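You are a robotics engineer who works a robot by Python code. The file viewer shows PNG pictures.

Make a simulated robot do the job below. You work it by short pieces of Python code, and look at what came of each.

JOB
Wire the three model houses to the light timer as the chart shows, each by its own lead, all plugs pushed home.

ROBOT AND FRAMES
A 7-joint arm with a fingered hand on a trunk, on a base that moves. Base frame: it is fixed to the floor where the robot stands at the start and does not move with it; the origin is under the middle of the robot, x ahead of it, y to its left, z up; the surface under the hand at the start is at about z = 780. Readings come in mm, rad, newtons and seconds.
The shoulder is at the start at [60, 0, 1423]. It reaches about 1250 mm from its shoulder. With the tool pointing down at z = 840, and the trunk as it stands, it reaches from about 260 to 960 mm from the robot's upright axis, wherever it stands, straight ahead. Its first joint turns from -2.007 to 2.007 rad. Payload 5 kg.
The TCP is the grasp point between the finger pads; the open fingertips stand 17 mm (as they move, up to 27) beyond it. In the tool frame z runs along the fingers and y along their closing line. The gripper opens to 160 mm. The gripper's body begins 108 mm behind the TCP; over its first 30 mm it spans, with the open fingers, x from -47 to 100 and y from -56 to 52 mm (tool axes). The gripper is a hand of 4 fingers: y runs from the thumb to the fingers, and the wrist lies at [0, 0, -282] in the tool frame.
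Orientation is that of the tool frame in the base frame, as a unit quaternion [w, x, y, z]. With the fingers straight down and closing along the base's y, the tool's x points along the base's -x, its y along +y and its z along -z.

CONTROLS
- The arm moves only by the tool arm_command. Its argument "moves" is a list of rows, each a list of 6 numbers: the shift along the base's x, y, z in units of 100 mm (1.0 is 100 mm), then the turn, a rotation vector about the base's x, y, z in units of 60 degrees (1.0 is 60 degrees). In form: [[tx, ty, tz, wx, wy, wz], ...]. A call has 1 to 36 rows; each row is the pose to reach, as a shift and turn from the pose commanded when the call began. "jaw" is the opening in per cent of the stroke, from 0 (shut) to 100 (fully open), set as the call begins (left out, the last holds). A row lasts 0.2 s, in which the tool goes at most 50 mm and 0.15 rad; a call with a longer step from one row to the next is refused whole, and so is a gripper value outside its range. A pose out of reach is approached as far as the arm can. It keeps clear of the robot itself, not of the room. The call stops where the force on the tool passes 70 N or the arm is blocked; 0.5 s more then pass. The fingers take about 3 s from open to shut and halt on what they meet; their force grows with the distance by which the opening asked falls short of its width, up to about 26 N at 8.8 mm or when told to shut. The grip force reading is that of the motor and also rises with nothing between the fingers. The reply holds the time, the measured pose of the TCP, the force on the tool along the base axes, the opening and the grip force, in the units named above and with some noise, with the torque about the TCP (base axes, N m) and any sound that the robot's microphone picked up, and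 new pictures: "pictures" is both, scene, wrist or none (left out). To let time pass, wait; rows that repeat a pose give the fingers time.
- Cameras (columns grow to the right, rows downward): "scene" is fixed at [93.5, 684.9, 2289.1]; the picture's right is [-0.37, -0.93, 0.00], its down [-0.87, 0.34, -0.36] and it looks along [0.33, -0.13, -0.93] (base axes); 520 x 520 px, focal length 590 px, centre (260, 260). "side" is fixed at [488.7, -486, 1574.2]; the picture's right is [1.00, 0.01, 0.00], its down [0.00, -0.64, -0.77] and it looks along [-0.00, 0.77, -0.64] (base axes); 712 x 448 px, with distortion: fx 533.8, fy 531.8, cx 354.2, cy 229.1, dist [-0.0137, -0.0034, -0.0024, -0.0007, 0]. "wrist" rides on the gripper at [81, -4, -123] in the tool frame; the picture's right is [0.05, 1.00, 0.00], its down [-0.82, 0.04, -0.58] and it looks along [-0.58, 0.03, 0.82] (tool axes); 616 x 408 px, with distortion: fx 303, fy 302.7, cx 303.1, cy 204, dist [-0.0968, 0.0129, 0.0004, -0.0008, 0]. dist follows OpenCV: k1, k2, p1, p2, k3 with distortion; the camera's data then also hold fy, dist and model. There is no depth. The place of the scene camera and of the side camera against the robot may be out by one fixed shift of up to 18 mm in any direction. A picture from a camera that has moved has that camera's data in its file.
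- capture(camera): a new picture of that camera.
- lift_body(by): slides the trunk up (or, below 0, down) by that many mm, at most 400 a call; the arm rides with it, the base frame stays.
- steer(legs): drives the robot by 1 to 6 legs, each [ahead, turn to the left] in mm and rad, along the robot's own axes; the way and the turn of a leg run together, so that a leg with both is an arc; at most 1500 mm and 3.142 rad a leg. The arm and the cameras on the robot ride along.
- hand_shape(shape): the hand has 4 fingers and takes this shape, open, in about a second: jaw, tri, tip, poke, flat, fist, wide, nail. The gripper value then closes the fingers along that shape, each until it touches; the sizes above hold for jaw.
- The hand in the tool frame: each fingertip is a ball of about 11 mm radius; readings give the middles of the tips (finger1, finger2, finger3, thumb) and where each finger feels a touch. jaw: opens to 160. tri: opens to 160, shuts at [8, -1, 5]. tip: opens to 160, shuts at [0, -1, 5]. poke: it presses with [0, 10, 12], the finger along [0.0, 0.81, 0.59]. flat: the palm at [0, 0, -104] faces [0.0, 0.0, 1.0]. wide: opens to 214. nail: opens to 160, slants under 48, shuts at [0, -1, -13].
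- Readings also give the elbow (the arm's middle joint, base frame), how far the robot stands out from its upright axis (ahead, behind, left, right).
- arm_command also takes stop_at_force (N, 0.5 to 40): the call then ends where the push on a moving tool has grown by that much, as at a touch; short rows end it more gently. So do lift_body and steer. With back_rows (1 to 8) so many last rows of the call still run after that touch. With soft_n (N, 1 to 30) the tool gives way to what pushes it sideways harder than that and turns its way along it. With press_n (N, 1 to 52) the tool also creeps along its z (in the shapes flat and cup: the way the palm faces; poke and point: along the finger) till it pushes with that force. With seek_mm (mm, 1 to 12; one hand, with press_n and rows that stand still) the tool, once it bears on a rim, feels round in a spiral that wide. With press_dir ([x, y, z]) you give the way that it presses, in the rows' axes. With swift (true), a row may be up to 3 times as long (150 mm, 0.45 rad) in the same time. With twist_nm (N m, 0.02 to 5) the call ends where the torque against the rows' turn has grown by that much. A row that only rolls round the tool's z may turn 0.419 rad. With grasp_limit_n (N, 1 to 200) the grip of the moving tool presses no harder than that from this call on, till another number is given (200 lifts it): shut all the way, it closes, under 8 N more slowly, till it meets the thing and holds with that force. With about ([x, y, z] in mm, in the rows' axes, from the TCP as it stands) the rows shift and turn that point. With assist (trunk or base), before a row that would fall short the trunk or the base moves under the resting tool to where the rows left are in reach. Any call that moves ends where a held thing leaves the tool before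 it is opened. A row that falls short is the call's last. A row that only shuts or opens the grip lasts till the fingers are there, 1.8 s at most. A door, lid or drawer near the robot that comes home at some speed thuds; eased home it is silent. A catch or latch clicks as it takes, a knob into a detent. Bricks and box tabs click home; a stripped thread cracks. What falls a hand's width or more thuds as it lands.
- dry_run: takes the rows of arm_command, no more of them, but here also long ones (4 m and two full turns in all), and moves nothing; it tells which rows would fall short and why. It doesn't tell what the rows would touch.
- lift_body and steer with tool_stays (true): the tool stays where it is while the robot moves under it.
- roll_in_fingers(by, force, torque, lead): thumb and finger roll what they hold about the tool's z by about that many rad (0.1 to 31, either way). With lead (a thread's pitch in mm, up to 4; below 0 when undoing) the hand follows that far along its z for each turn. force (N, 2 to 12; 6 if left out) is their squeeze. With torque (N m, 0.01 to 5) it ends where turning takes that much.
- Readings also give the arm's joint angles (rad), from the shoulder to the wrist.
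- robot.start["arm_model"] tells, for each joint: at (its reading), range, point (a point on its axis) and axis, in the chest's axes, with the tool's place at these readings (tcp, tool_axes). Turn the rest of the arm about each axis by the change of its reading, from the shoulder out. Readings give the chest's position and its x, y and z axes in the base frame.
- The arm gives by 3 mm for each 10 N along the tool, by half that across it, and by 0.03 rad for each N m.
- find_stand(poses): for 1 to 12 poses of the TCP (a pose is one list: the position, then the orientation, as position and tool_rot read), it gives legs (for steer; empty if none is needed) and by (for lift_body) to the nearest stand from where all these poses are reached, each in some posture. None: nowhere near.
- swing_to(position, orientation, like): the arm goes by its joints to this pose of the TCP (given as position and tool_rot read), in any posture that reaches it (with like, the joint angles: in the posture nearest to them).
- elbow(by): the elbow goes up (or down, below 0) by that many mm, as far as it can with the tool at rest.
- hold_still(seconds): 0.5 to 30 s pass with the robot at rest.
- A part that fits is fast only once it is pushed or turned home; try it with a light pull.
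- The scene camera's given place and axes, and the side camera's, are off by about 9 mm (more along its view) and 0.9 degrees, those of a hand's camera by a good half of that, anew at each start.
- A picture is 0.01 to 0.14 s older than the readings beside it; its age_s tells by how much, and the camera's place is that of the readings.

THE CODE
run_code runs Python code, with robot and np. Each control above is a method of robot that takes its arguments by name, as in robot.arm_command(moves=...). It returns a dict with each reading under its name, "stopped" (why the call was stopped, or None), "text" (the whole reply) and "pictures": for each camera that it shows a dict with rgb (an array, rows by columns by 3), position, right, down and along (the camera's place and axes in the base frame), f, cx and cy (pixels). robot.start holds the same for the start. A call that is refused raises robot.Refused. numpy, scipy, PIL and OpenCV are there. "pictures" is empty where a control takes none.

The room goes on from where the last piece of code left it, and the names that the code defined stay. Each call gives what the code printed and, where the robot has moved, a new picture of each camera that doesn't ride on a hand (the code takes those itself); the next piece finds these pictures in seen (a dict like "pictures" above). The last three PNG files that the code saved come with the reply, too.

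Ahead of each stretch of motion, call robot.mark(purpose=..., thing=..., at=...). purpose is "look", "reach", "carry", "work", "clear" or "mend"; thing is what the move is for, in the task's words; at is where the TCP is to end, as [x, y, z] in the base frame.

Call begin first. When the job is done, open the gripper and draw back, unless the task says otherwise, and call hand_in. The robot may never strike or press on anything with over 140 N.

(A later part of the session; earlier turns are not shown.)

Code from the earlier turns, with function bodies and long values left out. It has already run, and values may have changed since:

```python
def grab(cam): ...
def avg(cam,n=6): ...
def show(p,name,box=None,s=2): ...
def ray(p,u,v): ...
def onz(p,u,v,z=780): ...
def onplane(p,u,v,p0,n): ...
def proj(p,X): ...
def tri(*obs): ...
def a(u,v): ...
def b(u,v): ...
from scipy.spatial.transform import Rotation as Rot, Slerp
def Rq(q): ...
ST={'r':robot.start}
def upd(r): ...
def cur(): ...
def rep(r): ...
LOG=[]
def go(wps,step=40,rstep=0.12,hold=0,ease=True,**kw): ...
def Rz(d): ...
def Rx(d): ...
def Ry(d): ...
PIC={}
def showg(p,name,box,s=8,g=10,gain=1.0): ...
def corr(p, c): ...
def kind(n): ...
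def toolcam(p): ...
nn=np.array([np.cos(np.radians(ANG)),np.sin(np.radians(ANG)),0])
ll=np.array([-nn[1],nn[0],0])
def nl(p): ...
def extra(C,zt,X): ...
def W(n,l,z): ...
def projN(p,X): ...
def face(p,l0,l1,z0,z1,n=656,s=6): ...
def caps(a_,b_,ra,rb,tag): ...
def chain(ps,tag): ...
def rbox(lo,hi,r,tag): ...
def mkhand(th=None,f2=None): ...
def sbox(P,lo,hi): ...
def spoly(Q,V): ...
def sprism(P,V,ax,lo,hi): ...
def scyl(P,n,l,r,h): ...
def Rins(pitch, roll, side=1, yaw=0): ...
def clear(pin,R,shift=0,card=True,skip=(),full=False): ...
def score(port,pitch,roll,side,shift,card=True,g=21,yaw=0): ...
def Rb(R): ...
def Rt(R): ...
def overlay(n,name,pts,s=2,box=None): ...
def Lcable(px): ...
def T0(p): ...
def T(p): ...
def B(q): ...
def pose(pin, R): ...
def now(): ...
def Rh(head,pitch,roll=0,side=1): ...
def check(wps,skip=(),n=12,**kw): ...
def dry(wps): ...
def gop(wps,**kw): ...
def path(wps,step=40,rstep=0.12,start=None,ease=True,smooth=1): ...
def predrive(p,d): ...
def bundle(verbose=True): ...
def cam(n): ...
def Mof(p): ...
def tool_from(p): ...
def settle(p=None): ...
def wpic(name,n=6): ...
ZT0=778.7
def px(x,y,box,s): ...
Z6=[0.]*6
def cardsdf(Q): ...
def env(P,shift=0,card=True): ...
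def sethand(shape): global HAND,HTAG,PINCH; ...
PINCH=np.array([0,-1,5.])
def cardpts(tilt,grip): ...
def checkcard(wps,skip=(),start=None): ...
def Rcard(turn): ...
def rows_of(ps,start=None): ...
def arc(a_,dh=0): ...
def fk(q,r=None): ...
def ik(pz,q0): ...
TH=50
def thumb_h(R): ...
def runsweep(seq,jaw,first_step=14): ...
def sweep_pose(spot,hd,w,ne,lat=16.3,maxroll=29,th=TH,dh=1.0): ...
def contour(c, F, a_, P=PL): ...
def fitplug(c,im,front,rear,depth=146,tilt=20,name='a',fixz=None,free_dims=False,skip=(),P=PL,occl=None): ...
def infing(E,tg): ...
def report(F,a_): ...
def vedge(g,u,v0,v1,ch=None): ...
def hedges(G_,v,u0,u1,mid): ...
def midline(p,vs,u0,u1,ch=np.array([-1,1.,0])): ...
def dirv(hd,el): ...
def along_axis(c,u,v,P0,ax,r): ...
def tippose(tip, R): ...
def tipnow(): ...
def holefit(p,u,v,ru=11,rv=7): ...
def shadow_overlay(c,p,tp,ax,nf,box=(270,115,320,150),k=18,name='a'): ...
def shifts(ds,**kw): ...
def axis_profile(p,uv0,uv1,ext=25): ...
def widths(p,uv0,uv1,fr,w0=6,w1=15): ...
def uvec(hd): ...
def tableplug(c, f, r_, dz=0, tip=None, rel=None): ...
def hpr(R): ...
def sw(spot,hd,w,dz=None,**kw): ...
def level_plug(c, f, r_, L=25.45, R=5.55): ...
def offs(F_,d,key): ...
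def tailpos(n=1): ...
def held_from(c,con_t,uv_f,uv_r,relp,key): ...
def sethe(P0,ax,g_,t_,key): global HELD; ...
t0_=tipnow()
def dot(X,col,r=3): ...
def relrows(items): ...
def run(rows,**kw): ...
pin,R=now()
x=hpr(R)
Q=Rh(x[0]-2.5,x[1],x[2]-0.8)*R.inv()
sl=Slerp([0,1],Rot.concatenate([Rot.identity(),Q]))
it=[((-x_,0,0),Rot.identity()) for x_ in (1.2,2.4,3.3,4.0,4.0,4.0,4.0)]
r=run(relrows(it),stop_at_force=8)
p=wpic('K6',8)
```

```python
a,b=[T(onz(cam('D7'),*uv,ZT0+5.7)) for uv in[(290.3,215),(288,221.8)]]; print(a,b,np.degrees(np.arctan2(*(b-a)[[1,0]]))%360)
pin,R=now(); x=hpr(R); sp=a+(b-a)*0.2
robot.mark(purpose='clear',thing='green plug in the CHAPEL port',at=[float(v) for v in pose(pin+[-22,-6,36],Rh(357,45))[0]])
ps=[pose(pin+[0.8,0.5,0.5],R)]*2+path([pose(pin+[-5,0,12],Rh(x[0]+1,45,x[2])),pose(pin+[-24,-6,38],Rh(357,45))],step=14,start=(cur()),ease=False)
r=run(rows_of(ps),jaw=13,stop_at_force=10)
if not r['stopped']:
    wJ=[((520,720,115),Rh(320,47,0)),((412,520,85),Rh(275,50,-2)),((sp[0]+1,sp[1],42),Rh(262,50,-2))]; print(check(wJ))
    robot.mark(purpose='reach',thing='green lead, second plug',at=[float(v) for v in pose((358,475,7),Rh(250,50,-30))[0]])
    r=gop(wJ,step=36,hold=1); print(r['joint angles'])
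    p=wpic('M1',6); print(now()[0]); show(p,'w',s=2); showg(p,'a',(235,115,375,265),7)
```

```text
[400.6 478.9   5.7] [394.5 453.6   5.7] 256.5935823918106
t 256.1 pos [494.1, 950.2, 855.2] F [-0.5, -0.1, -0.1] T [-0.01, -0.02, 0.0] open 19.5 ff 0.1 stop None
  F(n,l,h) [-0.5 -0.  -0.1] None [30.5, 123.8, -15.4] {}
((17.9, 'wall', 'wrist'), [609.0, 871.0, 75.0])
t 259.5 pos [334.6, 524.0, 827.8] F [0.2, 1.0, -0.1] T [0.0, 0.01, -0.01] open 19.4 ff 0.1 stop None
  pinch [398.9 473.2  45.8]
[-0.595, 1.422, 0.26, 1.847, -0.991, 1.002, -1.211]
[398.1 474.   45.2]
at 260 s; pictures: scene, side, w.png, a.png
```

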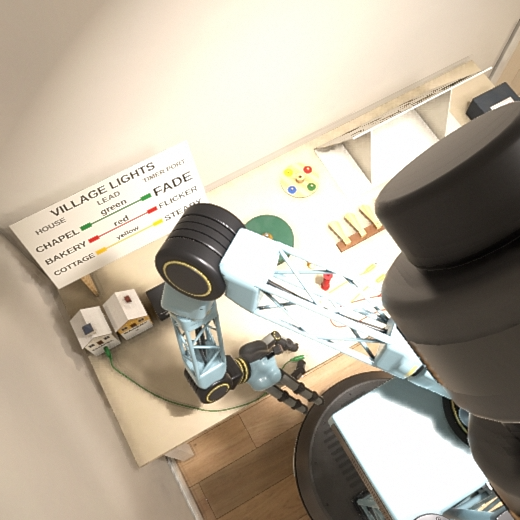

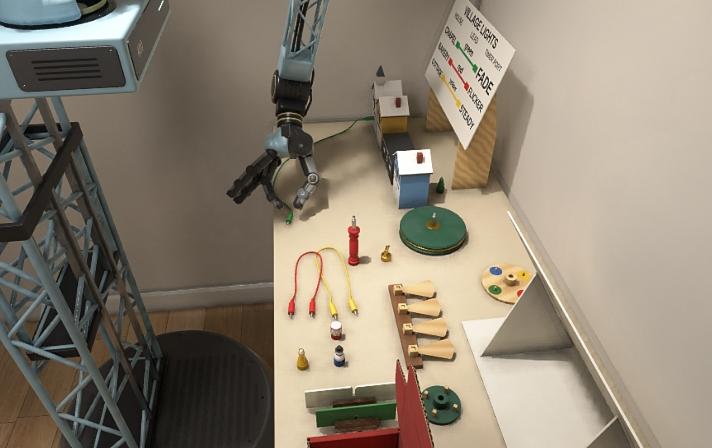

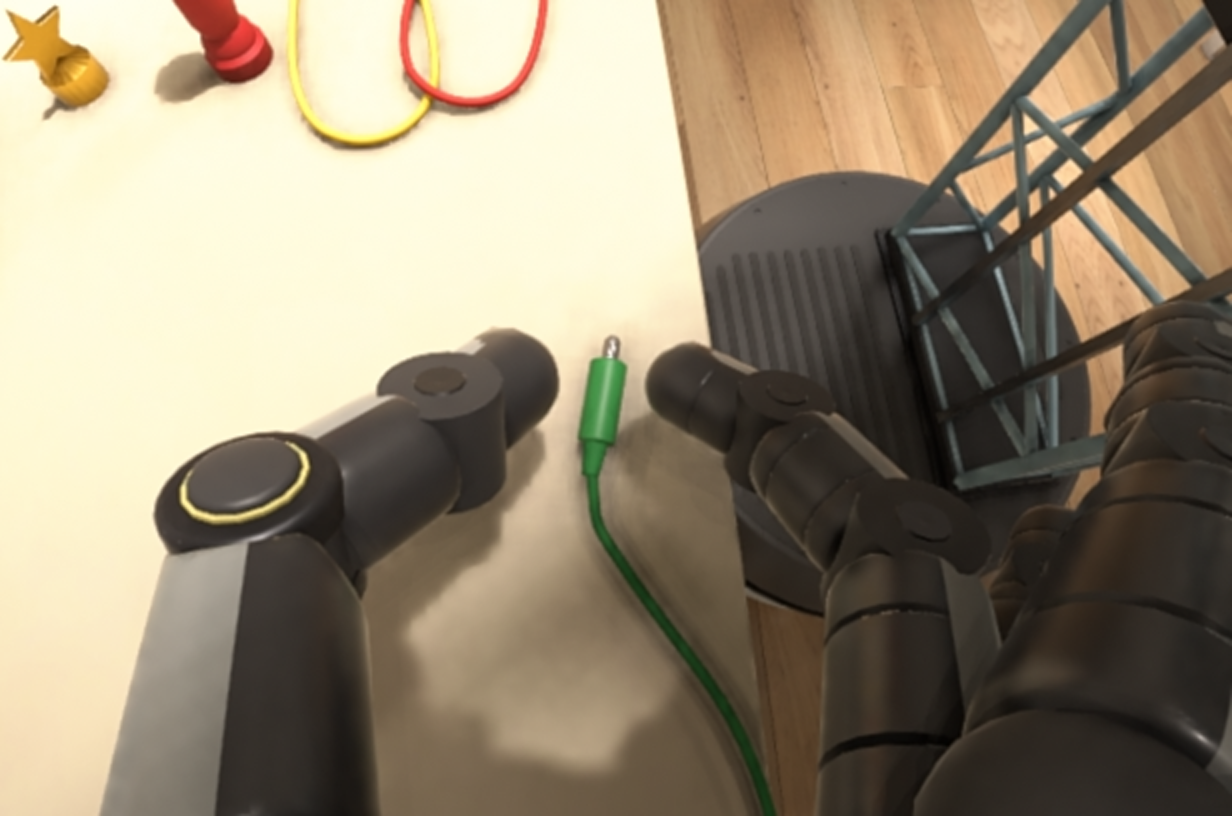

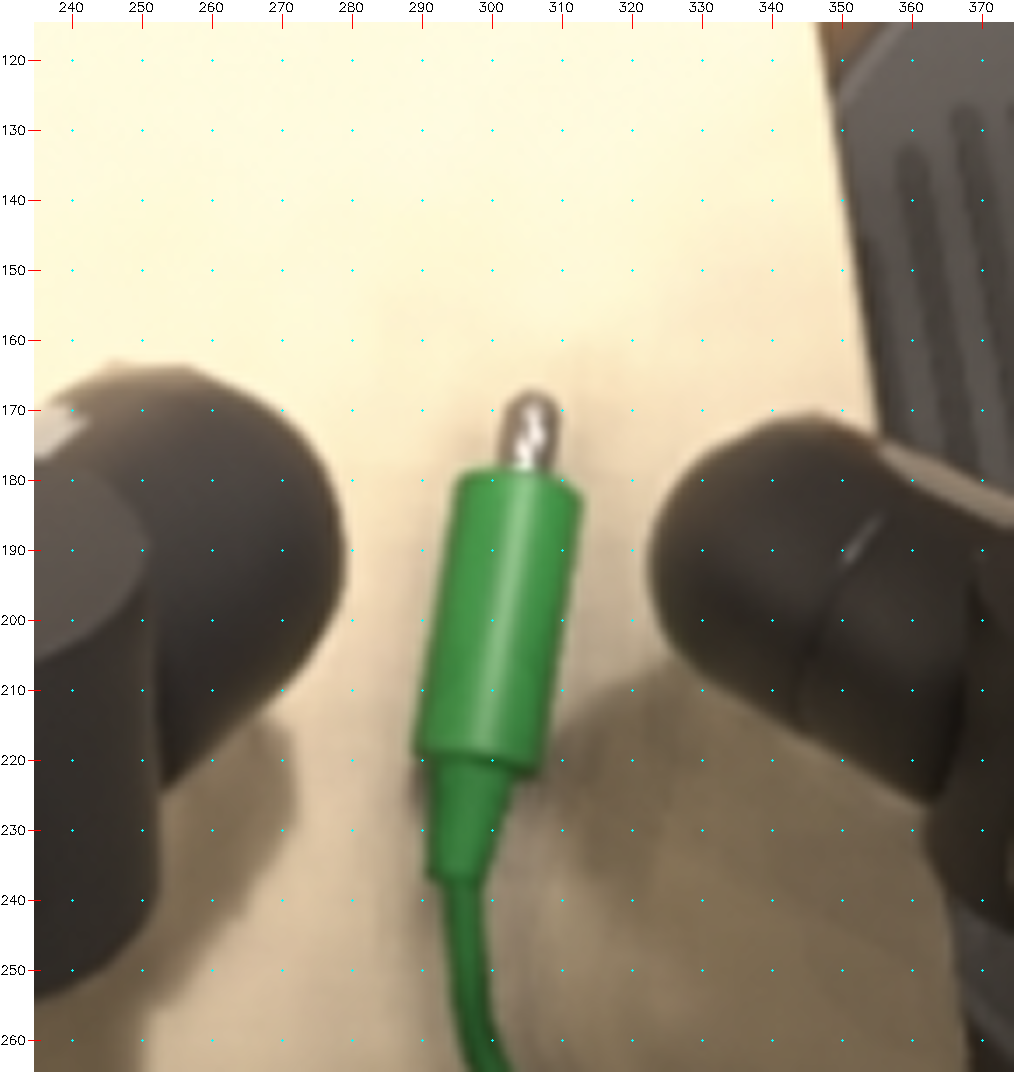

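```python
c=cam('M1'); LL=25.95
F_,d=level_plug(c,(304.3,178.5),(297.4,219.5),L=LL,R=5.7); offs(F_,d,'M1'); DZ=float(np.clip(F_[2]-5.7,-1,2))*0.5+0.5
ed=[T(onz(c,*uv,ZT0+DZ)) for uv in[(346.5,116),(355,172),(372,290)]]; print(ed,DZ); NE=ed[1][0]
F_,_,_,_=tableplug(c,(304.3,178.5),(297.4,219.5),DZ); sp0=F_-22*d; print(sp0)
mv=np.array([np.cos(np.radians(190)),np.sin(np.radians(190)),0]); u=uvec(258)
seq=[sw(sp0+3*u,259,20,dh=1.2,lat=15)]+[sw(sp0+s*mv,hd,w,dh=1.2,lat=15) for s,w,hd in zip(np.linspace(0,22,5),[17,15,15,15,15],np.linspace(258,254,5))]
for s in seq: print(s[0],s[2],clear(s[0]-[0,0,DZ],s[1]))
r=runsweep(seq,10,first_step=10)
p=wpic('M2',4); print(now()[0],hpr(now()[1])); showg(p,'a',(225,105,385,265),6); show(avg('side'),'b',(220,150,320,250),9)
```

```text
M1 front [393.9 455.    5.2] hd 255.5 g 19.4 up -40.0 y 0.7 off(table) [  0.6  -0.2 -40. ]
[array([359.4, 407.8,   0.3]), array([359.6, 449.8,   0.3]), array([359.7, 525. ,   0.3])] 0.2570734465494424
[399.4 476.5   5.9]
[394.3 476.7  16.1] 0.0 (2.8, 'table', 'thumb')
[392.9 477.1  16.1] 0.0 (2.8, 'table', 'thumb')
[388.5 476.   16.1] 0.0 (2.8, 'table', 'thumb')
[383.1 475.2  16.1] 0.0 (2.8, 'table', 'thumb')
[377.8 474.3  14.2] 4.5 (1.3, 'table', 'f2')
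[372.4 473.4  13.6] 6.0 (0.8, 'table', 'f2')
t 262.6 pos [310.9, 521.3, 796.5] F [2.6, 0.3, 7.3] T [-0.01, 0.03, -0.03] open 15.5 ff 0.0 stop None
[None, [-5.1, 10.5, 15.6], None, None] [[29.9, 125.1, -14.7], [0.5, 14.1, 3.9], [-30.3, 124.8, -15.2], [-0.1, -19.5, 3.8]]
[372.7 474.4  13.9] [253.8  50.   -5.7]
at 263 s; pictures: scene, side, a.png, b.png
```

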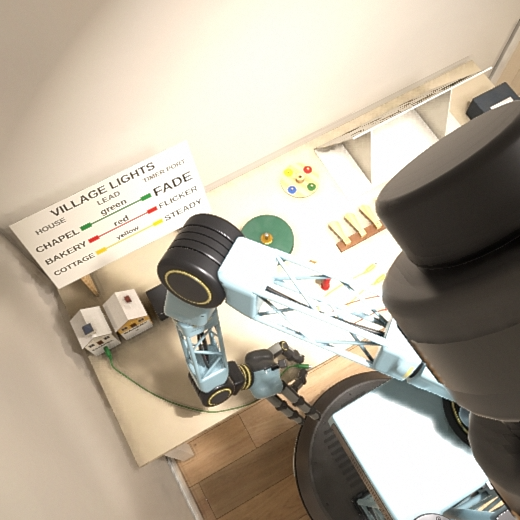

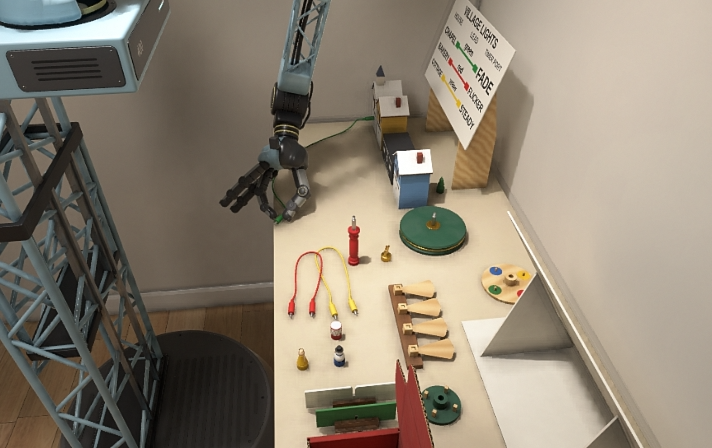

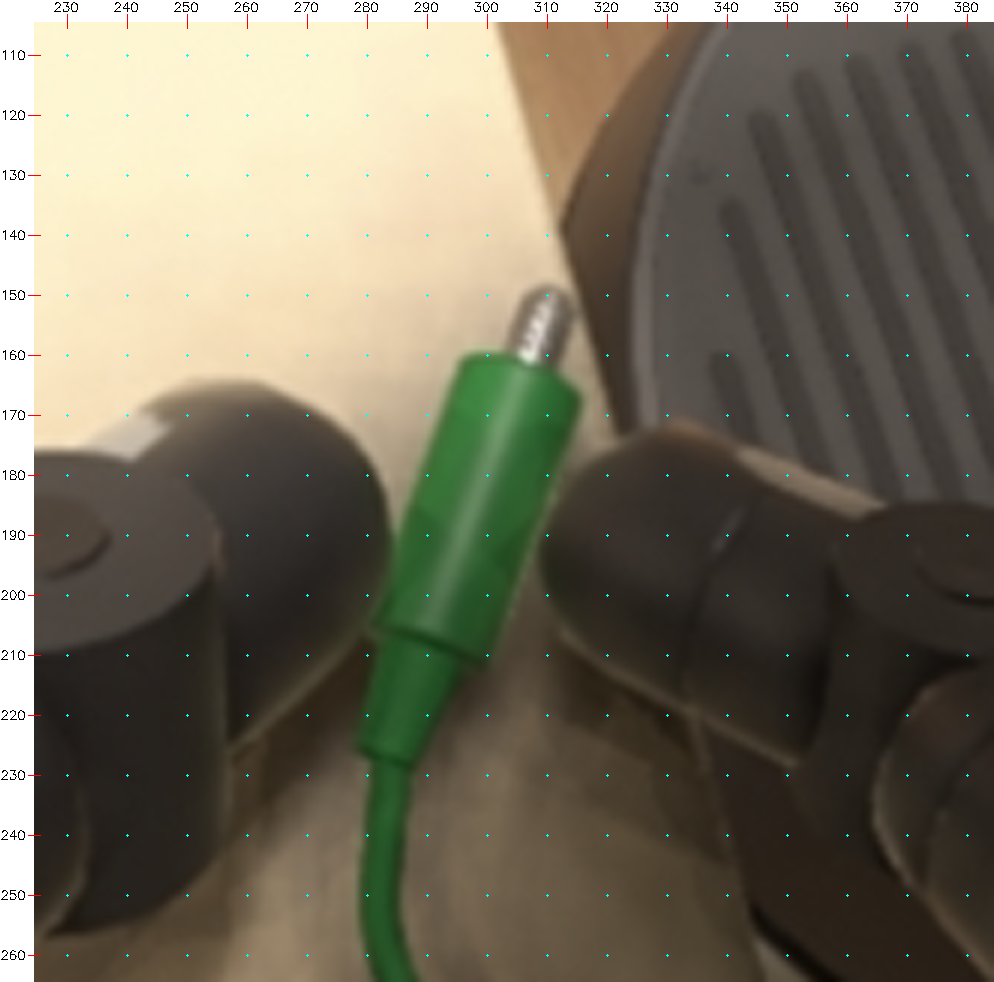

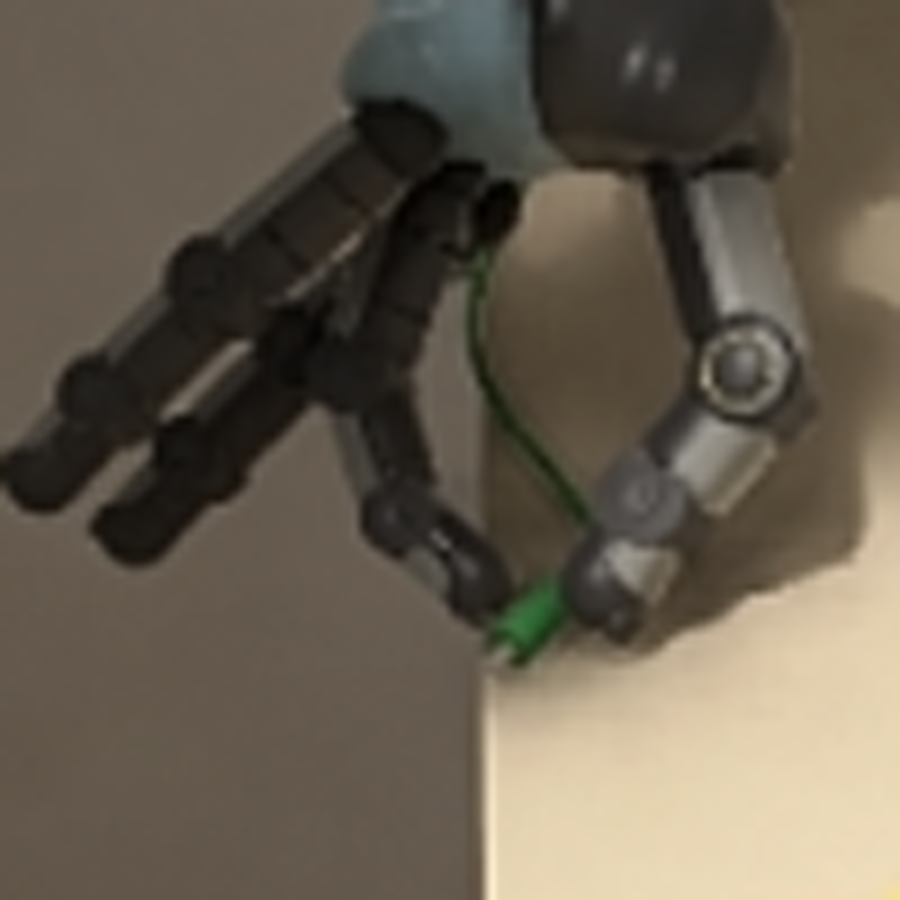

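```python
def sweep_pose(spot,hd,w,ne,lat=14.6,maxroll=31,th=TH,dh=1.2):
    u=uvec(hd); best=None
    for ro in np.arange(0,maxroll+.1,0.5):
        R=Rh(hd,th,-ro); tc=np.r_[spot[:2],0]+lat*u+[0,0,thumb_h(R)+dh]; pin=tc-R.apply(np.array([0,-0.9-w/2-12,4.0])-PINCH)
        ok=True; fy=-0.9+w/2+11
        for x,y,z,r_ in[(0,fy,4.6,12.5),(0,27+w/2,-15,14),(-5.7,fy-3.3,16.4,3.2),(5.7,fy-3.3,16.4,3.2),(-12,27+w/2,-15,12)]:
            fc=pin+R.apply(np.array([x,y,z])-PINCH); dist=np.hypot(max(ne-fc[0],0),max(fc[2],0)); ok&=dist>=r_
        if ok or best is None: best=(pin,R,ro)
        else: break
    return best
c=cam('M2'); F_,d=level_plug(c,(306.3,161.6),(290.6,207.3),L=LL,R=5.7); offs(F_,d,'M2')
ed=[T(onz(c,*uv,ZT0+1)) for uv in[(301.5,106),(312,140),(321,172)]]; print(ed); DZ=1.0; NE=ed[2][0]
F_,_,_,_=tableplug(c,(306.3,161.6),(290.6,207.3),DZ); sp0=F_-19*d; L=(sp0[0]-(NE+1.5))/np.cos(np.radians(8)); print(sp0,L)
mv=np.array([np.cos(np.radians(188)),np.sin(np.radians(188)),0])
seq=[sw(sp0+s*mv,hd,15,lat=la) for s,hd,la in zip(np.linspace(1,L,7),[257,261,264,266,267,267,267],[15,15,15.5,15.5,15.5,15.5,15.5])]
for s in seq: print(s[0],s[2],clear(s[0]-[0,0,DZ],s[1]))
```

```text
M2 front [366.1 456.3   1. ] hd 237.9 g 18.8 up -13.3 y -2.5 off(table) [  3.4  -2.1 -13. ]
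[array([359. , 419.7,   1. ]), array([358.7, 442.7,   1. ]), array([358.8, 462.4,   1. ])]
[376.5 474.8   6.6] 16.382859061627368
[371.1 474.7  15.1] 4.0 (2.3, 'table', 'thumb')
[368.8 474.   13.1] 9.0 (0.9, 'table', 'f2')
[366.9 473.4  12. ] 11.5 (1.0, 'table', 'f2')
[364.8 472.9  10.1] 16.0 (1.0, 'table', 'thumb')
[363.3 472.4   6.9] 23.5 (0.0, 'table', 'thumb')
[362.  472.    4.7] 31.0 (-0.1, 'table', 'thumb')
[359.5 471.6   4.7] 31.0 (-0.1, 'table', 'thumb')
at 263 s; pictures: none, as the robot has not moved
```

```python
seq=[(s[0]+[0,0,1.2],s[1],s[2]) for s in seq[:-1]]+[(seq[-1][0]+[0.8,0,1.5],seq[-1][1],31)]
ps=path([pose(*s[:2]) for s in seq],step=3.0,rstep=0.06,ease=False); ps+=[ps[-1]]
r=run(rows_of(ps),stop_at_force=14)
p=wpic('M3',4); print(now()[0],hpr(now()[1])); showg(p,'a',(225,105,385,265),6); show(avg('side'),'b',(220,150,320,250),9)
```

```text
t 265.4 pos [298.1, 515.8, 787.0] F [-0.2, -0.2, -0.1] T [-0.01, 0.0, -0.03] open 15.6 ff 0.0 stop None
  F(n,l,h) [-0.2 -0.2 -0.1] None [29.9, 125.1, -14.7] {}
[361.9 469.9   4.1] [267.   49.8 -31. ]
at 266 s; pictures: scene, side, a.png, b.png
```

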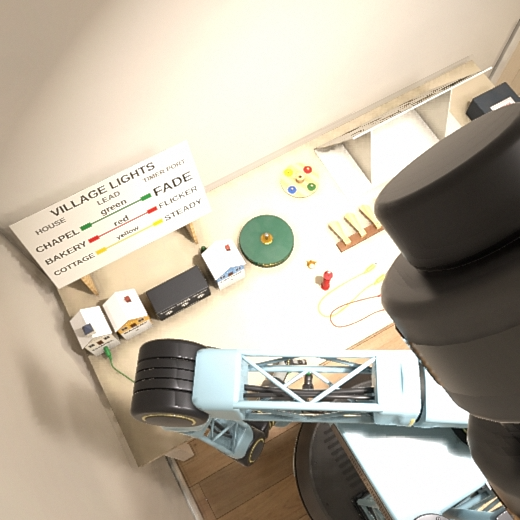

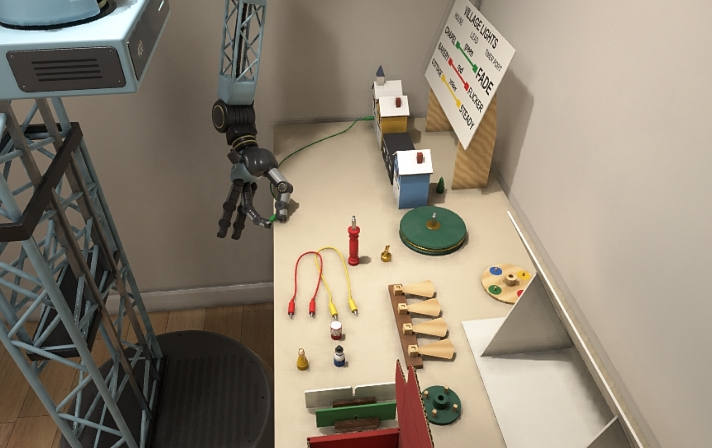

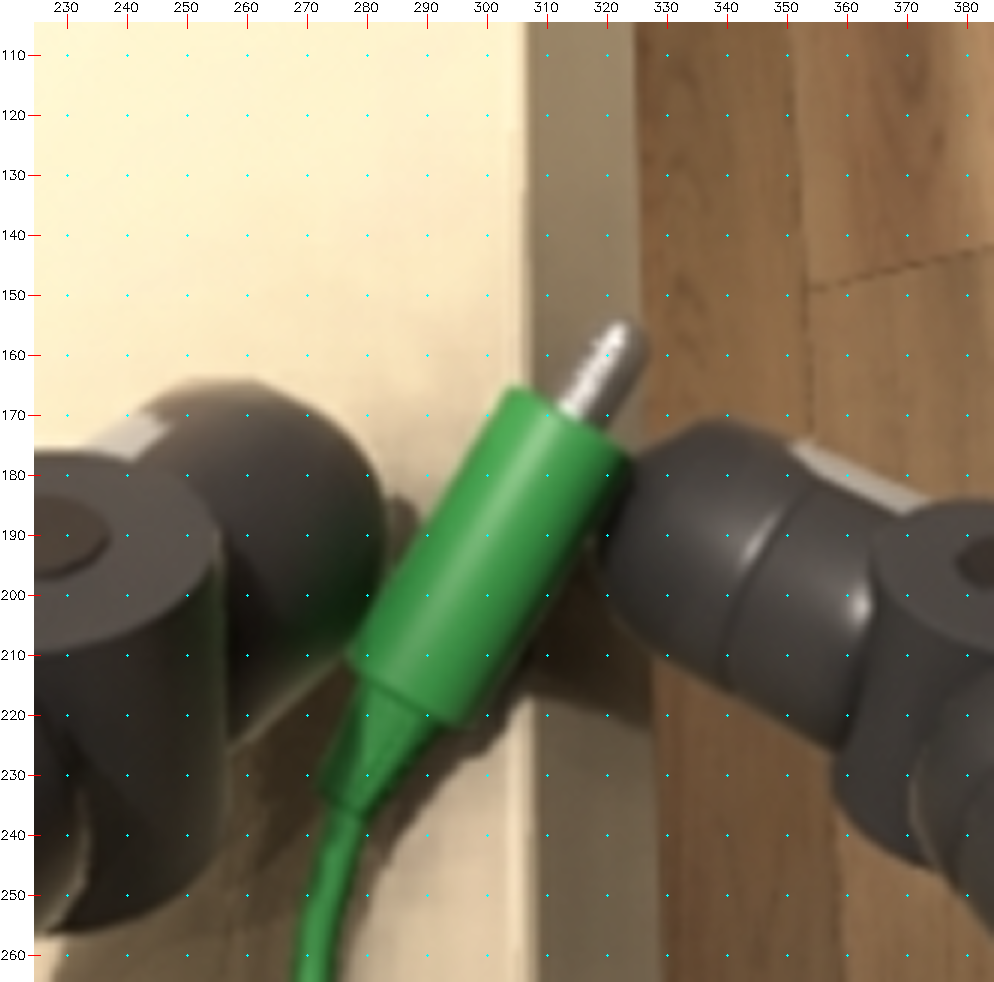

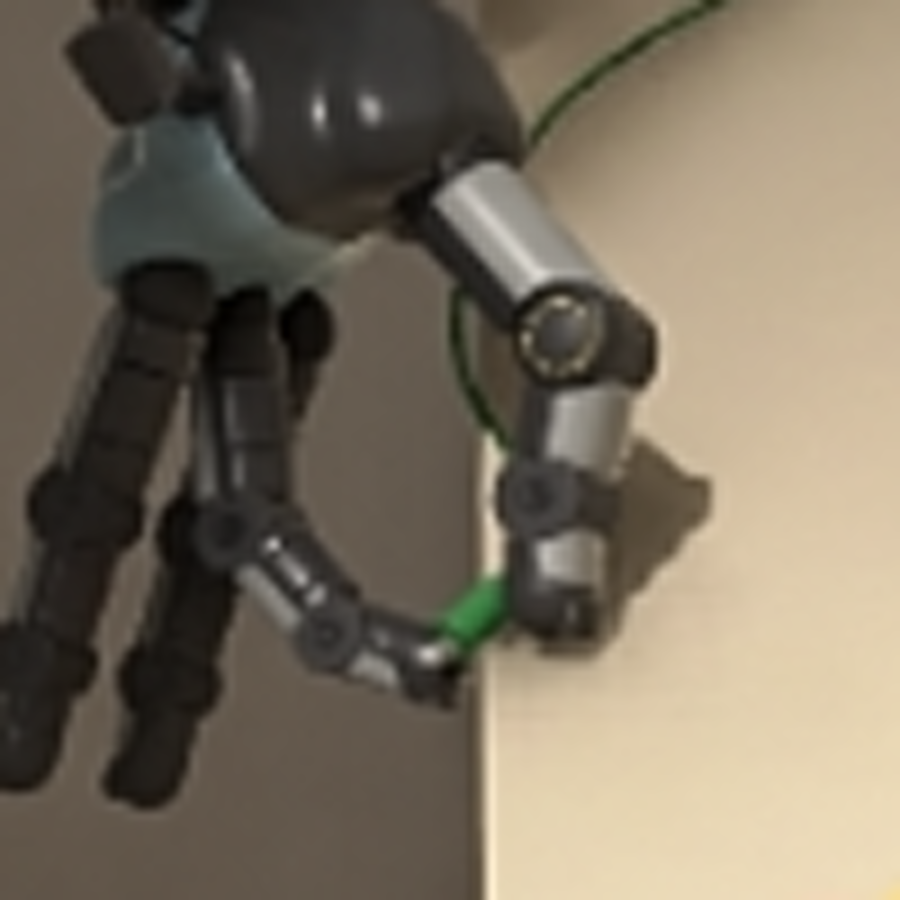

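```python
c=cam('M3'); F_,d=level_plug(c,(314,170.5),(286.8,215.6),L=LL,R=5.7); offs(F_,d,'M3')
print(tableplug(c,(314,170.5),(286.8,215.6),0),[T(onz(c,*uv,ZT0)) for uv in[(306.6,110),(307,160),(307.6,250)]])
pin,R=now()
def tips_vs(F_,d,pin,R,tips):
    for nm,t in zip(('finger','thumb'),tips):
        X=pin+R.apply(np.array(t)-PINCH); g=(F_-X)@d; o=X-(F_-g*d); print(nm,X,'g',round(g,1),'dist',round(np.linalg.norm(o),1),o)
tips_vs(F_,d,pin,R,[ST['r']['fingertips'][i] for i in(1,3)]); print(ST['r']['fingertips'])
show(PIC['M3'],'w')
```

```text
M3 front [357.5 457.6  -2.8] hd 233.3 g 12.5 up -7.8 y 0.8 off(table) [ 3.1 -2.3 -6.9]
(array([353.4, 461.5,   5.6]), array([367.7, 480.8,   5.6]), np.float64(24.01), np.float64(233.3)) [array([359.5, 422.3,   0. ]), array([359.7, 452. ,   0. ]), array([360.1, 497.8,   0. ])]
finger [345.4 469.6  -7.4] g 2.4 dist 17.5 [-13.5  10.1  -4.6]
thumb [377.4 470.2  14.4] g 22.1 dist 19.1 [ 6.8 -5.1 17.2]
[[29.9, 125.1, -14.7], [-0.3, 19.1, 7.0], [-30.3, 124.8, -15.2], [-0.1, -19.5, 3.8]]
at 266 s; pictures: w.png
```

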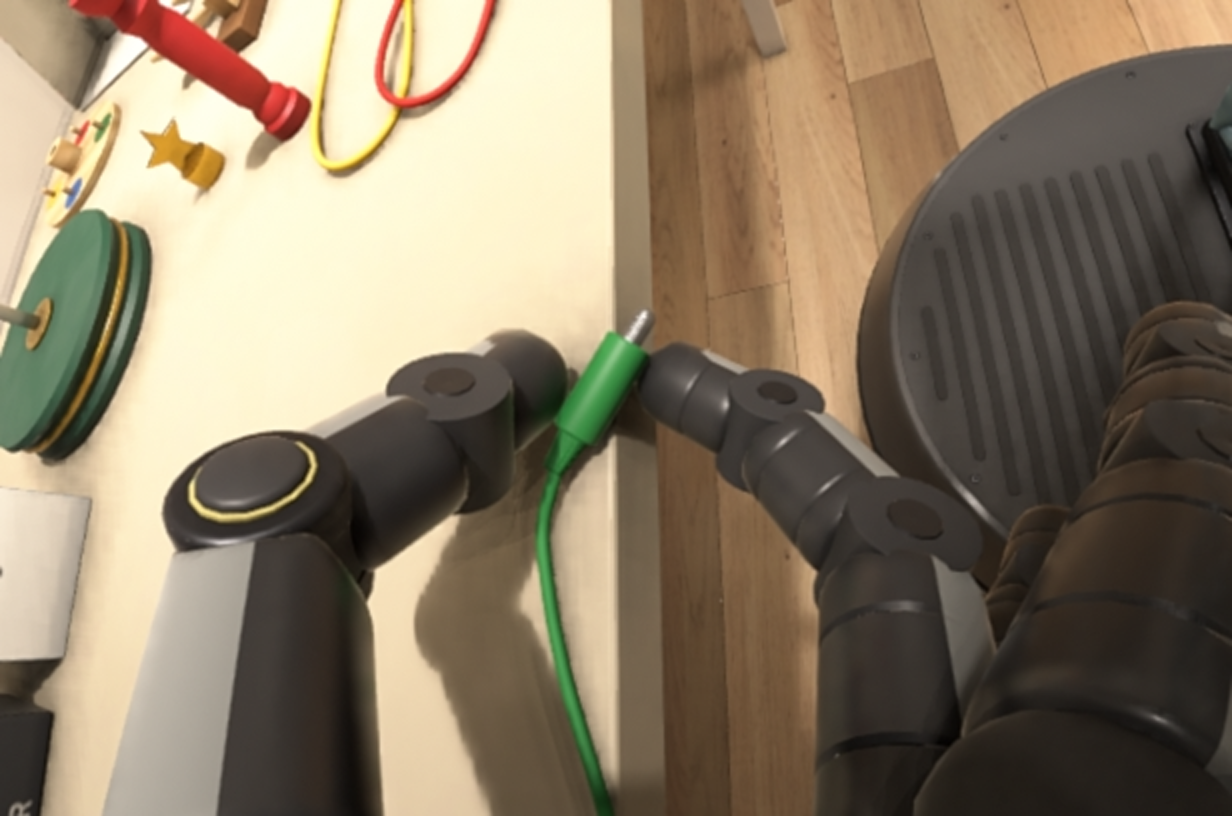

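```python
pin,R=now(); th_t=np.array([-0.1,-19.5,3.8]); tc=pin+R.apply(th_t-PINCH); Rn=Rh(264,50,-25); pn=tc+[0,1.5,0.3]-Rn.apply(th_t-PINCH); print(pn)
tips_vs(np.array([353.4,461.5,5.6]),np.array([-0.598,-0.802,0]),pn,Rn,[ST['r']['fingertips'][i] for i in(1,3)])
ps=path([pose(pn,Rn)],step=2,rstep=0.05,ease=False); ps+=[ps[-1]]*3
r=run(rows_of(ps),jaw=0,grasp_limit_n=5,stop_at_force=12); print(r['fingertips'])
p=wpic('M4',4); print(now()[0],hpr(now()[1])); showg(p,'a',(225,105,385,265),6); show(avg('side'),'b',(220,150,320,250),9)
```

```text
[360.9 472.3   6.1]
finger [343.3 473.   -3.6] g 3.2 dist 17.6 [-12.    8.9  -9.2]
thumb [377.4 471.7  14.7] g 22.6 dist 16.0 [10.5 -7.9  9.1]
t 267.4 pos [296.0, 519.6, 789.4] F [-1.3, -0.8, 3.9] T [-0.02, -0.13, -0.03] open 5.2 ff 5.2 stop None
  F(n,l,h) [-0.3 -0.1  3.2] [None, [-4.3, 3.0, 7.4], None, [-7.5, -17.2, 18.1]] [29.9, 107.3, -2.2] {}
[[29.9, 107.3, -2.2], [-0.2, 10.2, 5.5], [-30.2, 103.9, -1.0], [-0.3, -15.1, 3.9]]
[359.8 472.1   6.9] [264.   50.1 -25.1]
at 267 s; pictures: scene, side, a.png, b.png
```

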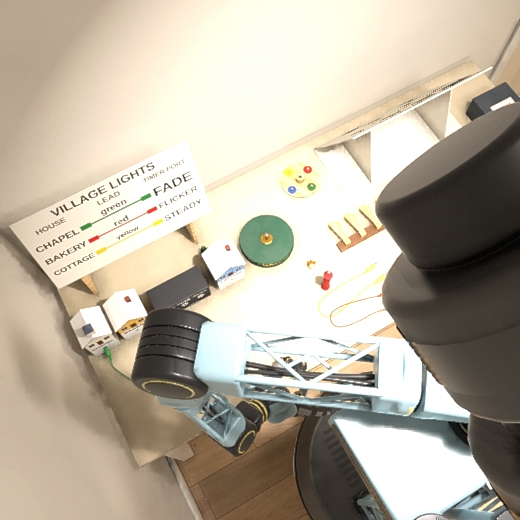

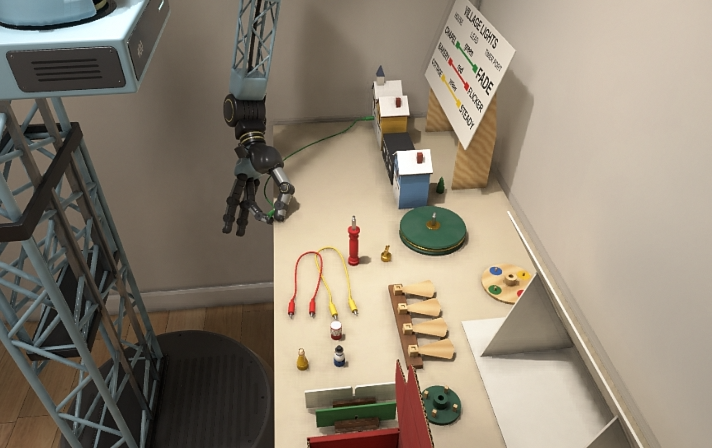

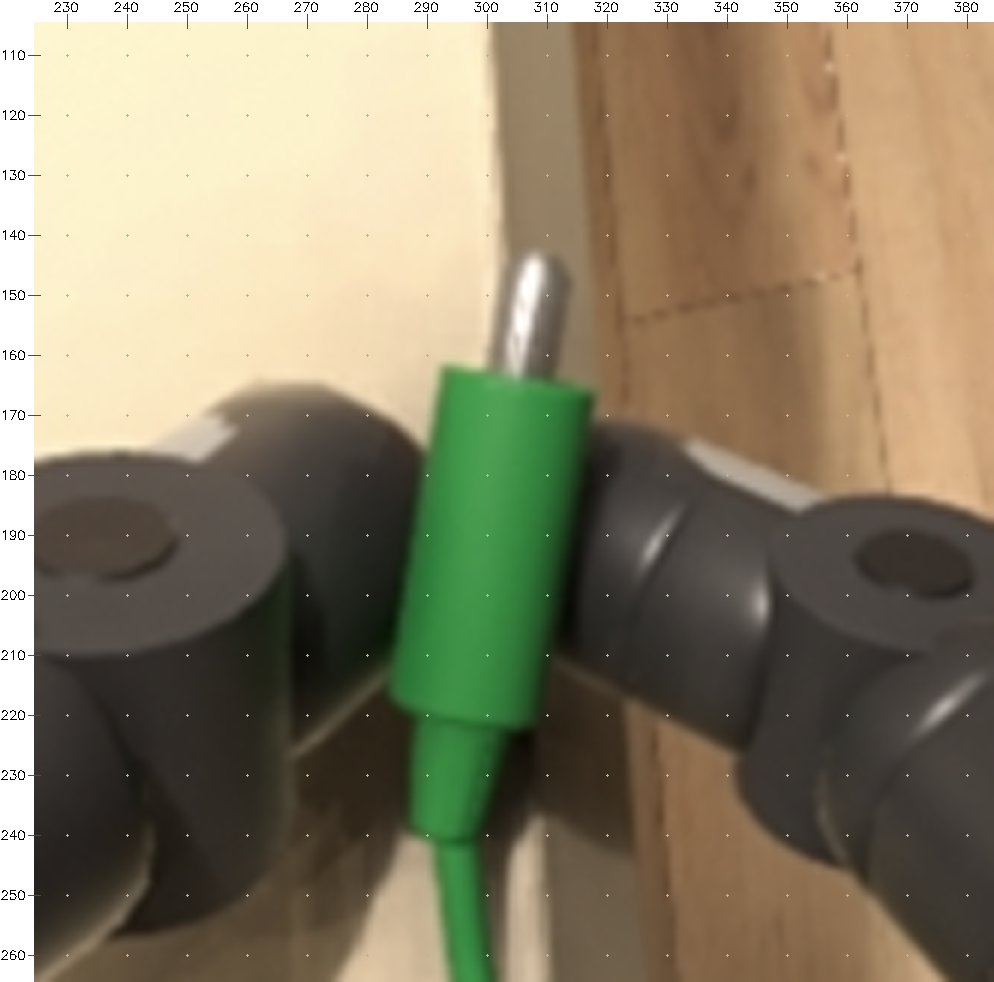

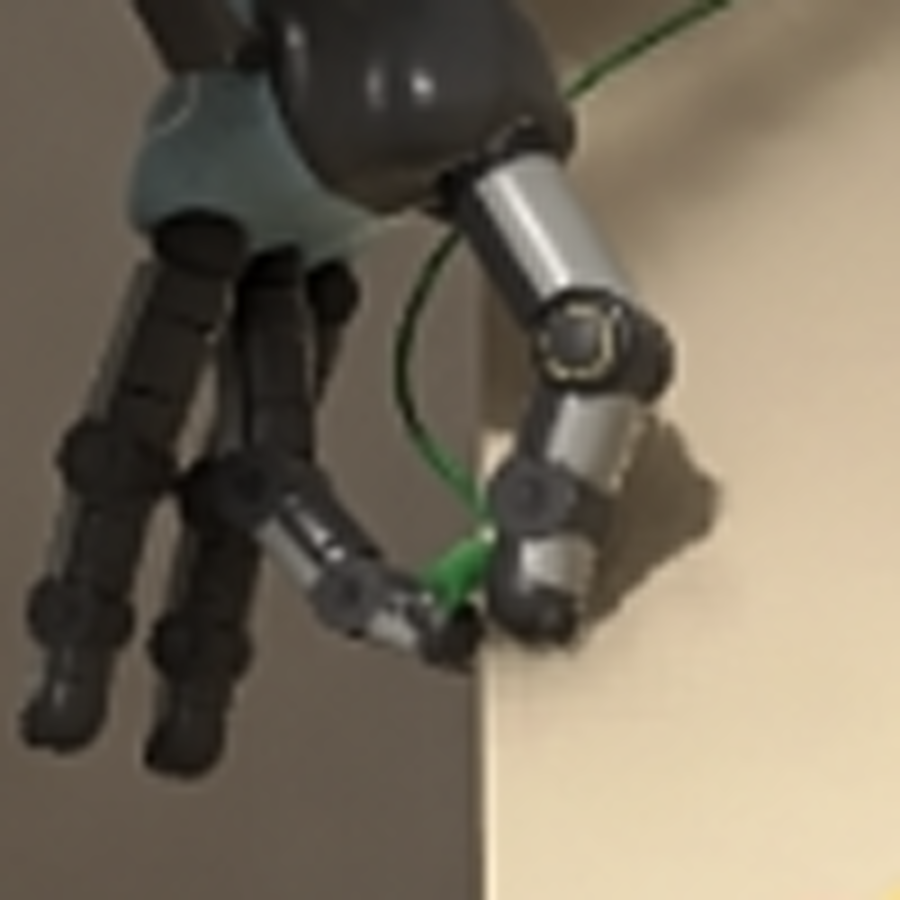

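```python
robot.mark(purpose='mend',thing='green lead, second plug, lay it straight by the edge',at=[float(v) for v in pose((369,468,16.5),Rh(270,50,-2))[0]])
w=[((360.5,471.5,12),Rh(265,50,-19)),((365,469.5,16.5),Rh(268,50,-7)),((369,468,17),Rh(270,50,-3))]
ps=path([pose(*x) for x in w],step=2.5,rstep=0.07,ease=False)
r=run(rows_of(ps),jaw=3,stop_at_force=12)
p=wpic('M5',2); showg(p,'b',(225,105,385,265),6)
r=run([Z6]*3,jaw=10)
p=wpic('M6',4); print(now()[0],hpr(now()[1])); showg(p,'a',(225,105,385,265),6); show(p,'w')
```

```text
t 269.5 pos [305.2, 516.8, 798.8] F [0.4, -0.1, 0.7] T [0.02, 0.02, -0.03] open 3.7 ff 0.0 stop None
  F(n,l,h) [ 0.4 -0.2  0.7] None [30.1, 124.2, -15.3] {}
t 270.9 pos [305.2, 516.9, 798.9] F [-0.8, 0.4, 0.2] T [-0.01, 0.04, 0.0] open 15.8 ff 0.0 stop None
  F(n,l,h) [ 0. -0.  0.] None [30.1, 124.2, -15.3] {}
[368.5 469.3  15.1] [269.9  49.9  -3.1]
at 271 s; pictures: scene, side, b.png, a.png, w.png
```

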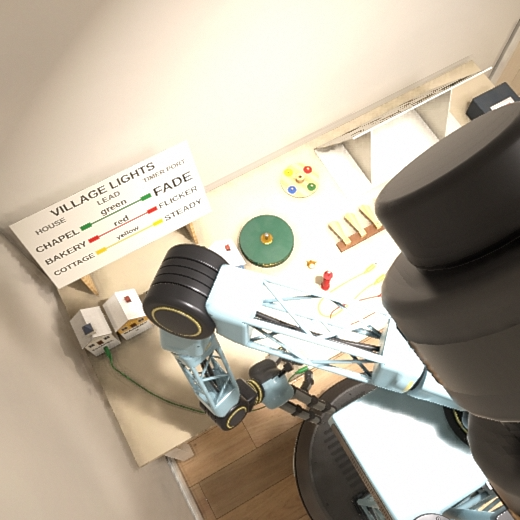

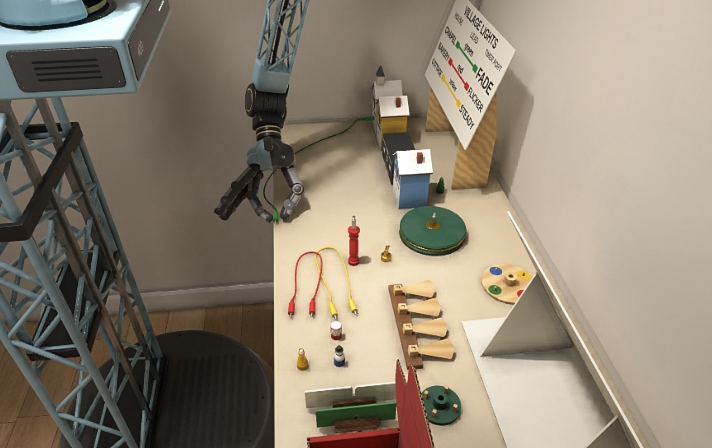

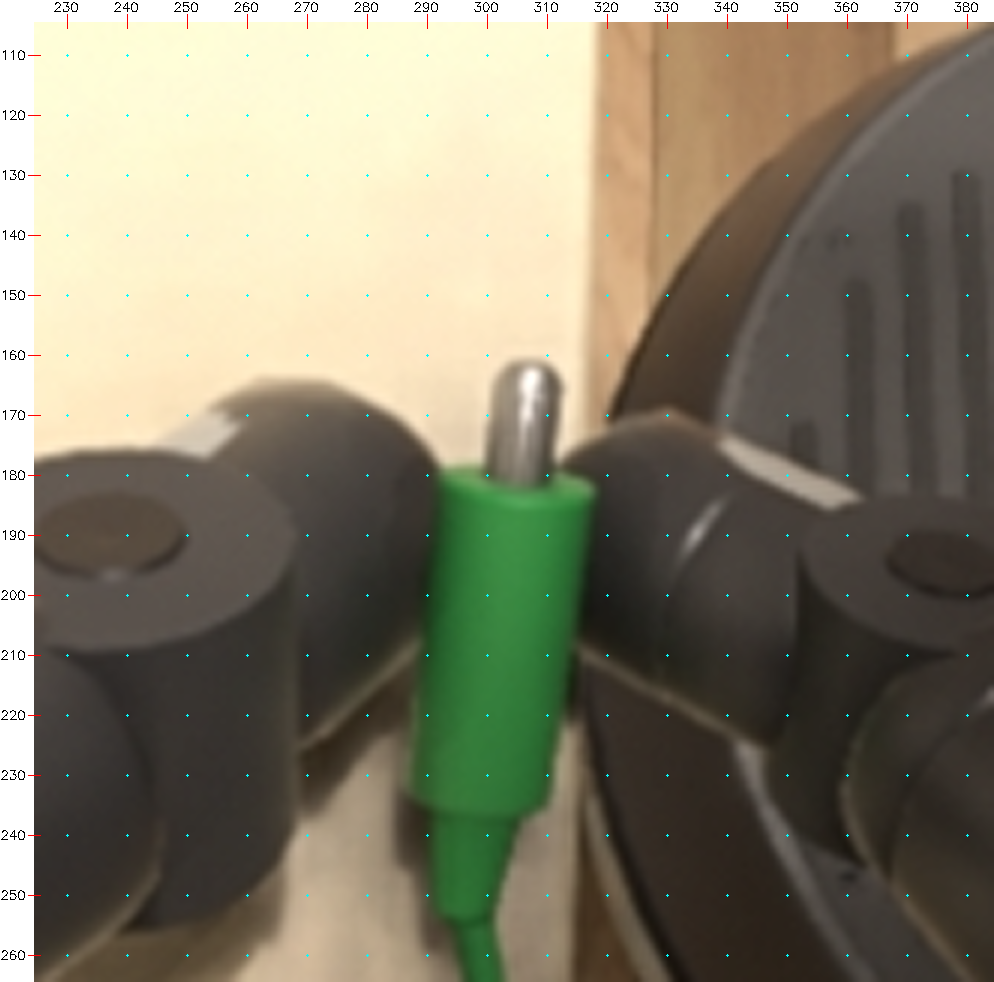

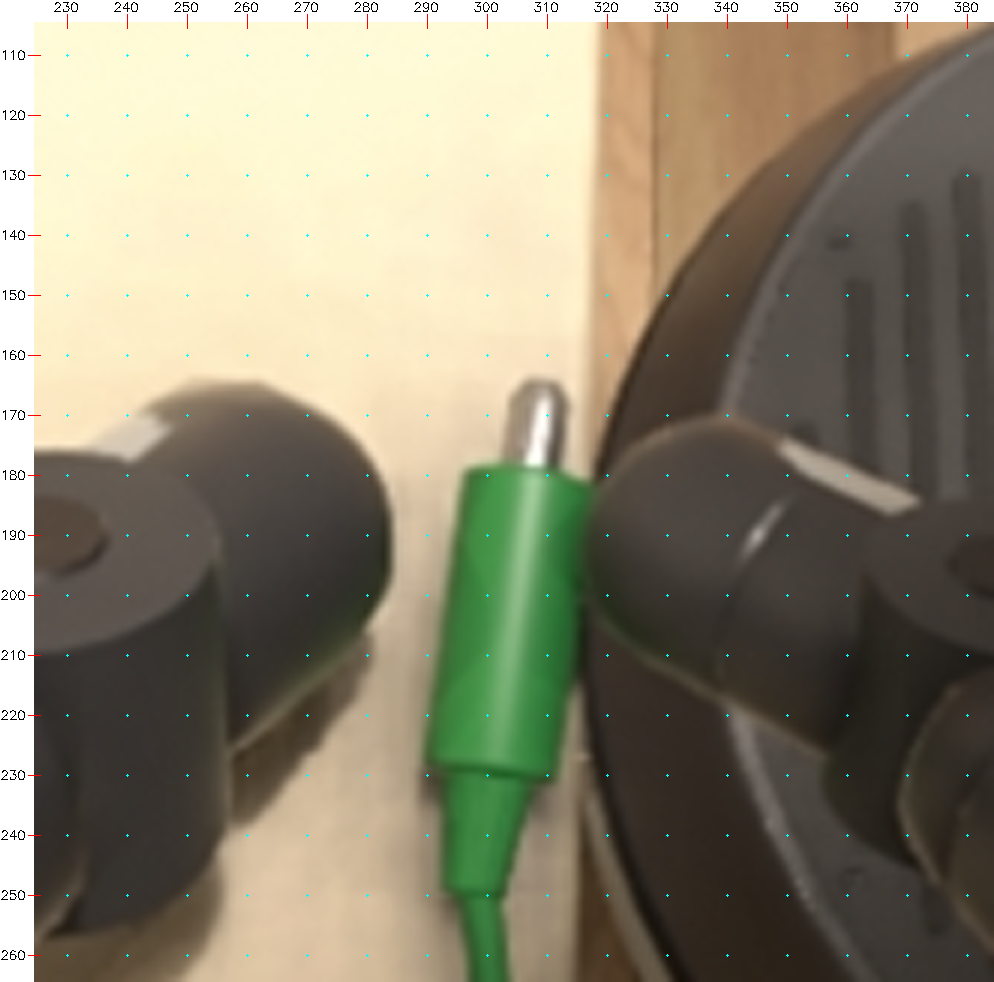

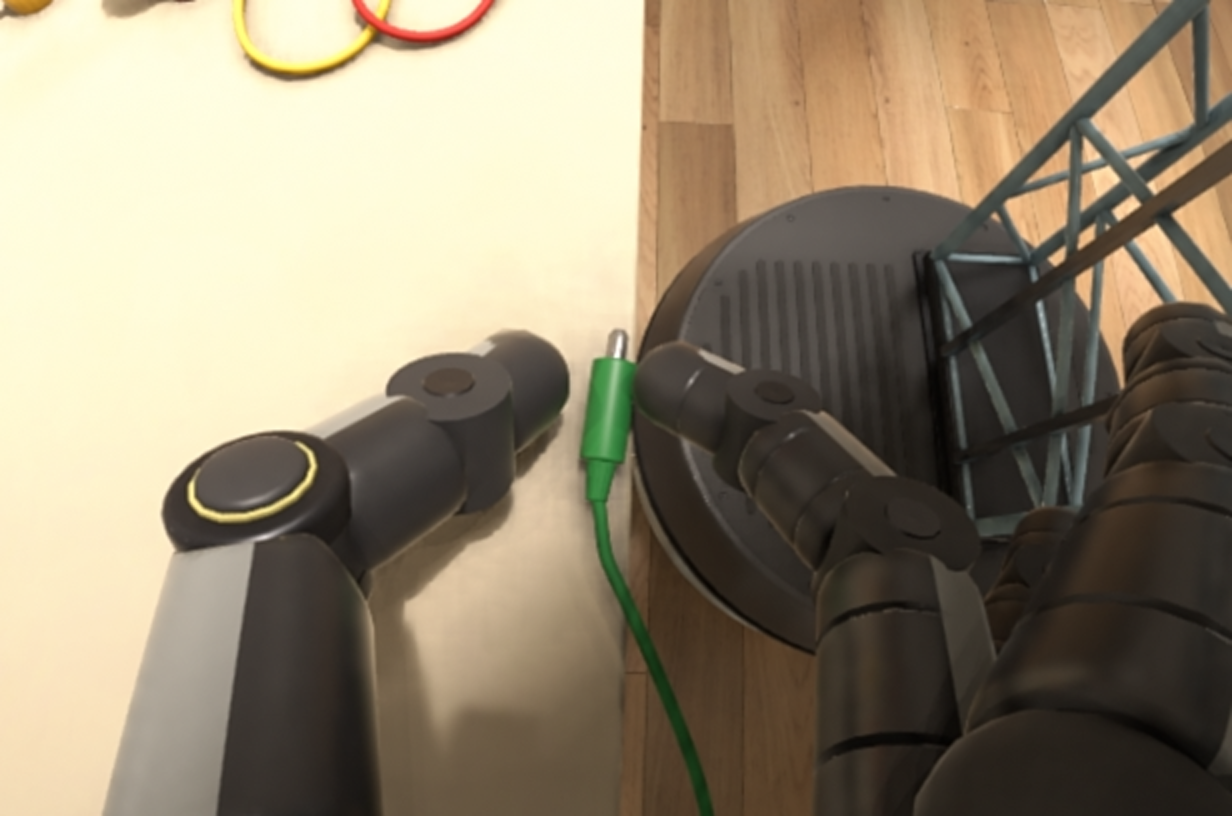

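```python
c=cam('M6'); F_,d=level_plug(c,(307.3,178.6),(300.8,228.3),L=LL,R=5.7); offs(F_,d,'M6')
DZ=0.6; F_,_,Lm,hd0=tableplug(c,(307.3,178.6),(300.8,228.3),DZ); ed=[T(onz(c,*uv,ZT0+DZ)) for uv in[(318.8,110),(317,170),(314.8,245)]]; print(F_,Lm,hd0,ed); NE=ed[1][0]
sp0=F_-20.5*d; print(sp0); u=uvec(262); L=(sp0[0]-(NE+2.2))/u[0]
seq=[sw(sp0-s*u,hd,15,lat=la) for s,hd,la in zip(np.linspace(0,L,5),[266,264,263,262,261],[15.5,15,14.8,14.8,14.8])]
for s in seq: print(s[0],s[2],clear(s[0]-[0,0,DZ],s[1]))
```

```text
M6 front [365.3 460.4   3.7] hd 264.7 g 9.2 up -11.3 y 3.0 off(table) [ -2.4   0.2 -11.5]
[365.3 461.3   6.2] 25.52 264.7 [array([359.7, 414.6,   0.6]), array([360. , 452.1,   0.6]), array([360.2, 493.1,   0.6])]
[367.2 481.7   6.2]
[364.7 480.9   7.2] 21.5 (-0.2, 'table', 'f2')
[363.9 481.1   5.3] 27.5 (-0.1, 'table', 'f2')
[363.1 481.3   4.3] 31.0 (-0.1, 'table', 'thumb')
[361.8 481.5   4.3] 31.0 (-0.1, 'table', 'thumb')
[360.6 481.7   4.3] 31.0 (-0.1, 'table', 'thumb')
at 271 s; pictures: none, as the robot has not moved
```

```python
w=[((367.5,476,13.5),Rh(268,50,-7)),((365,480.7,9.2),Rh(265,50,-19)),((363,481.3,7.2),Rh(263,50,-27)),((NE+1.0,481.6,6.9),Rh(261,50,-31))]
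ps=path([pose(*x) for x in w],step=3.5,rstep=0.07,ease=False); ps+=[ps[-1]]
robot.mark(purpose='reach',thing='green lead, second plug',at=[float(v) for v in ps[-1][0]])
r=run(rows_of(ps),stop_at_force=10)
p=wpic('M7',4); print(now()[0],hpr(now()[1])); showg(p,'a',(225,105,385,265),6)
```

```text
t 273.1 pos [296.1, 529.0, 788.9] F [0.3, -0.1, 0.0] T [-0.04, 0.0, -0.03] open 15.8 ff 0.0 stop None
  F(n,l,h) [ 0.3 -0.1  0. ] None [30.1, 124.2, -15.3] {}
[360.6 481.6   8.3] [261.2  50.2 -31.2]
at 273 s; pictures: scene, side, a.png
```

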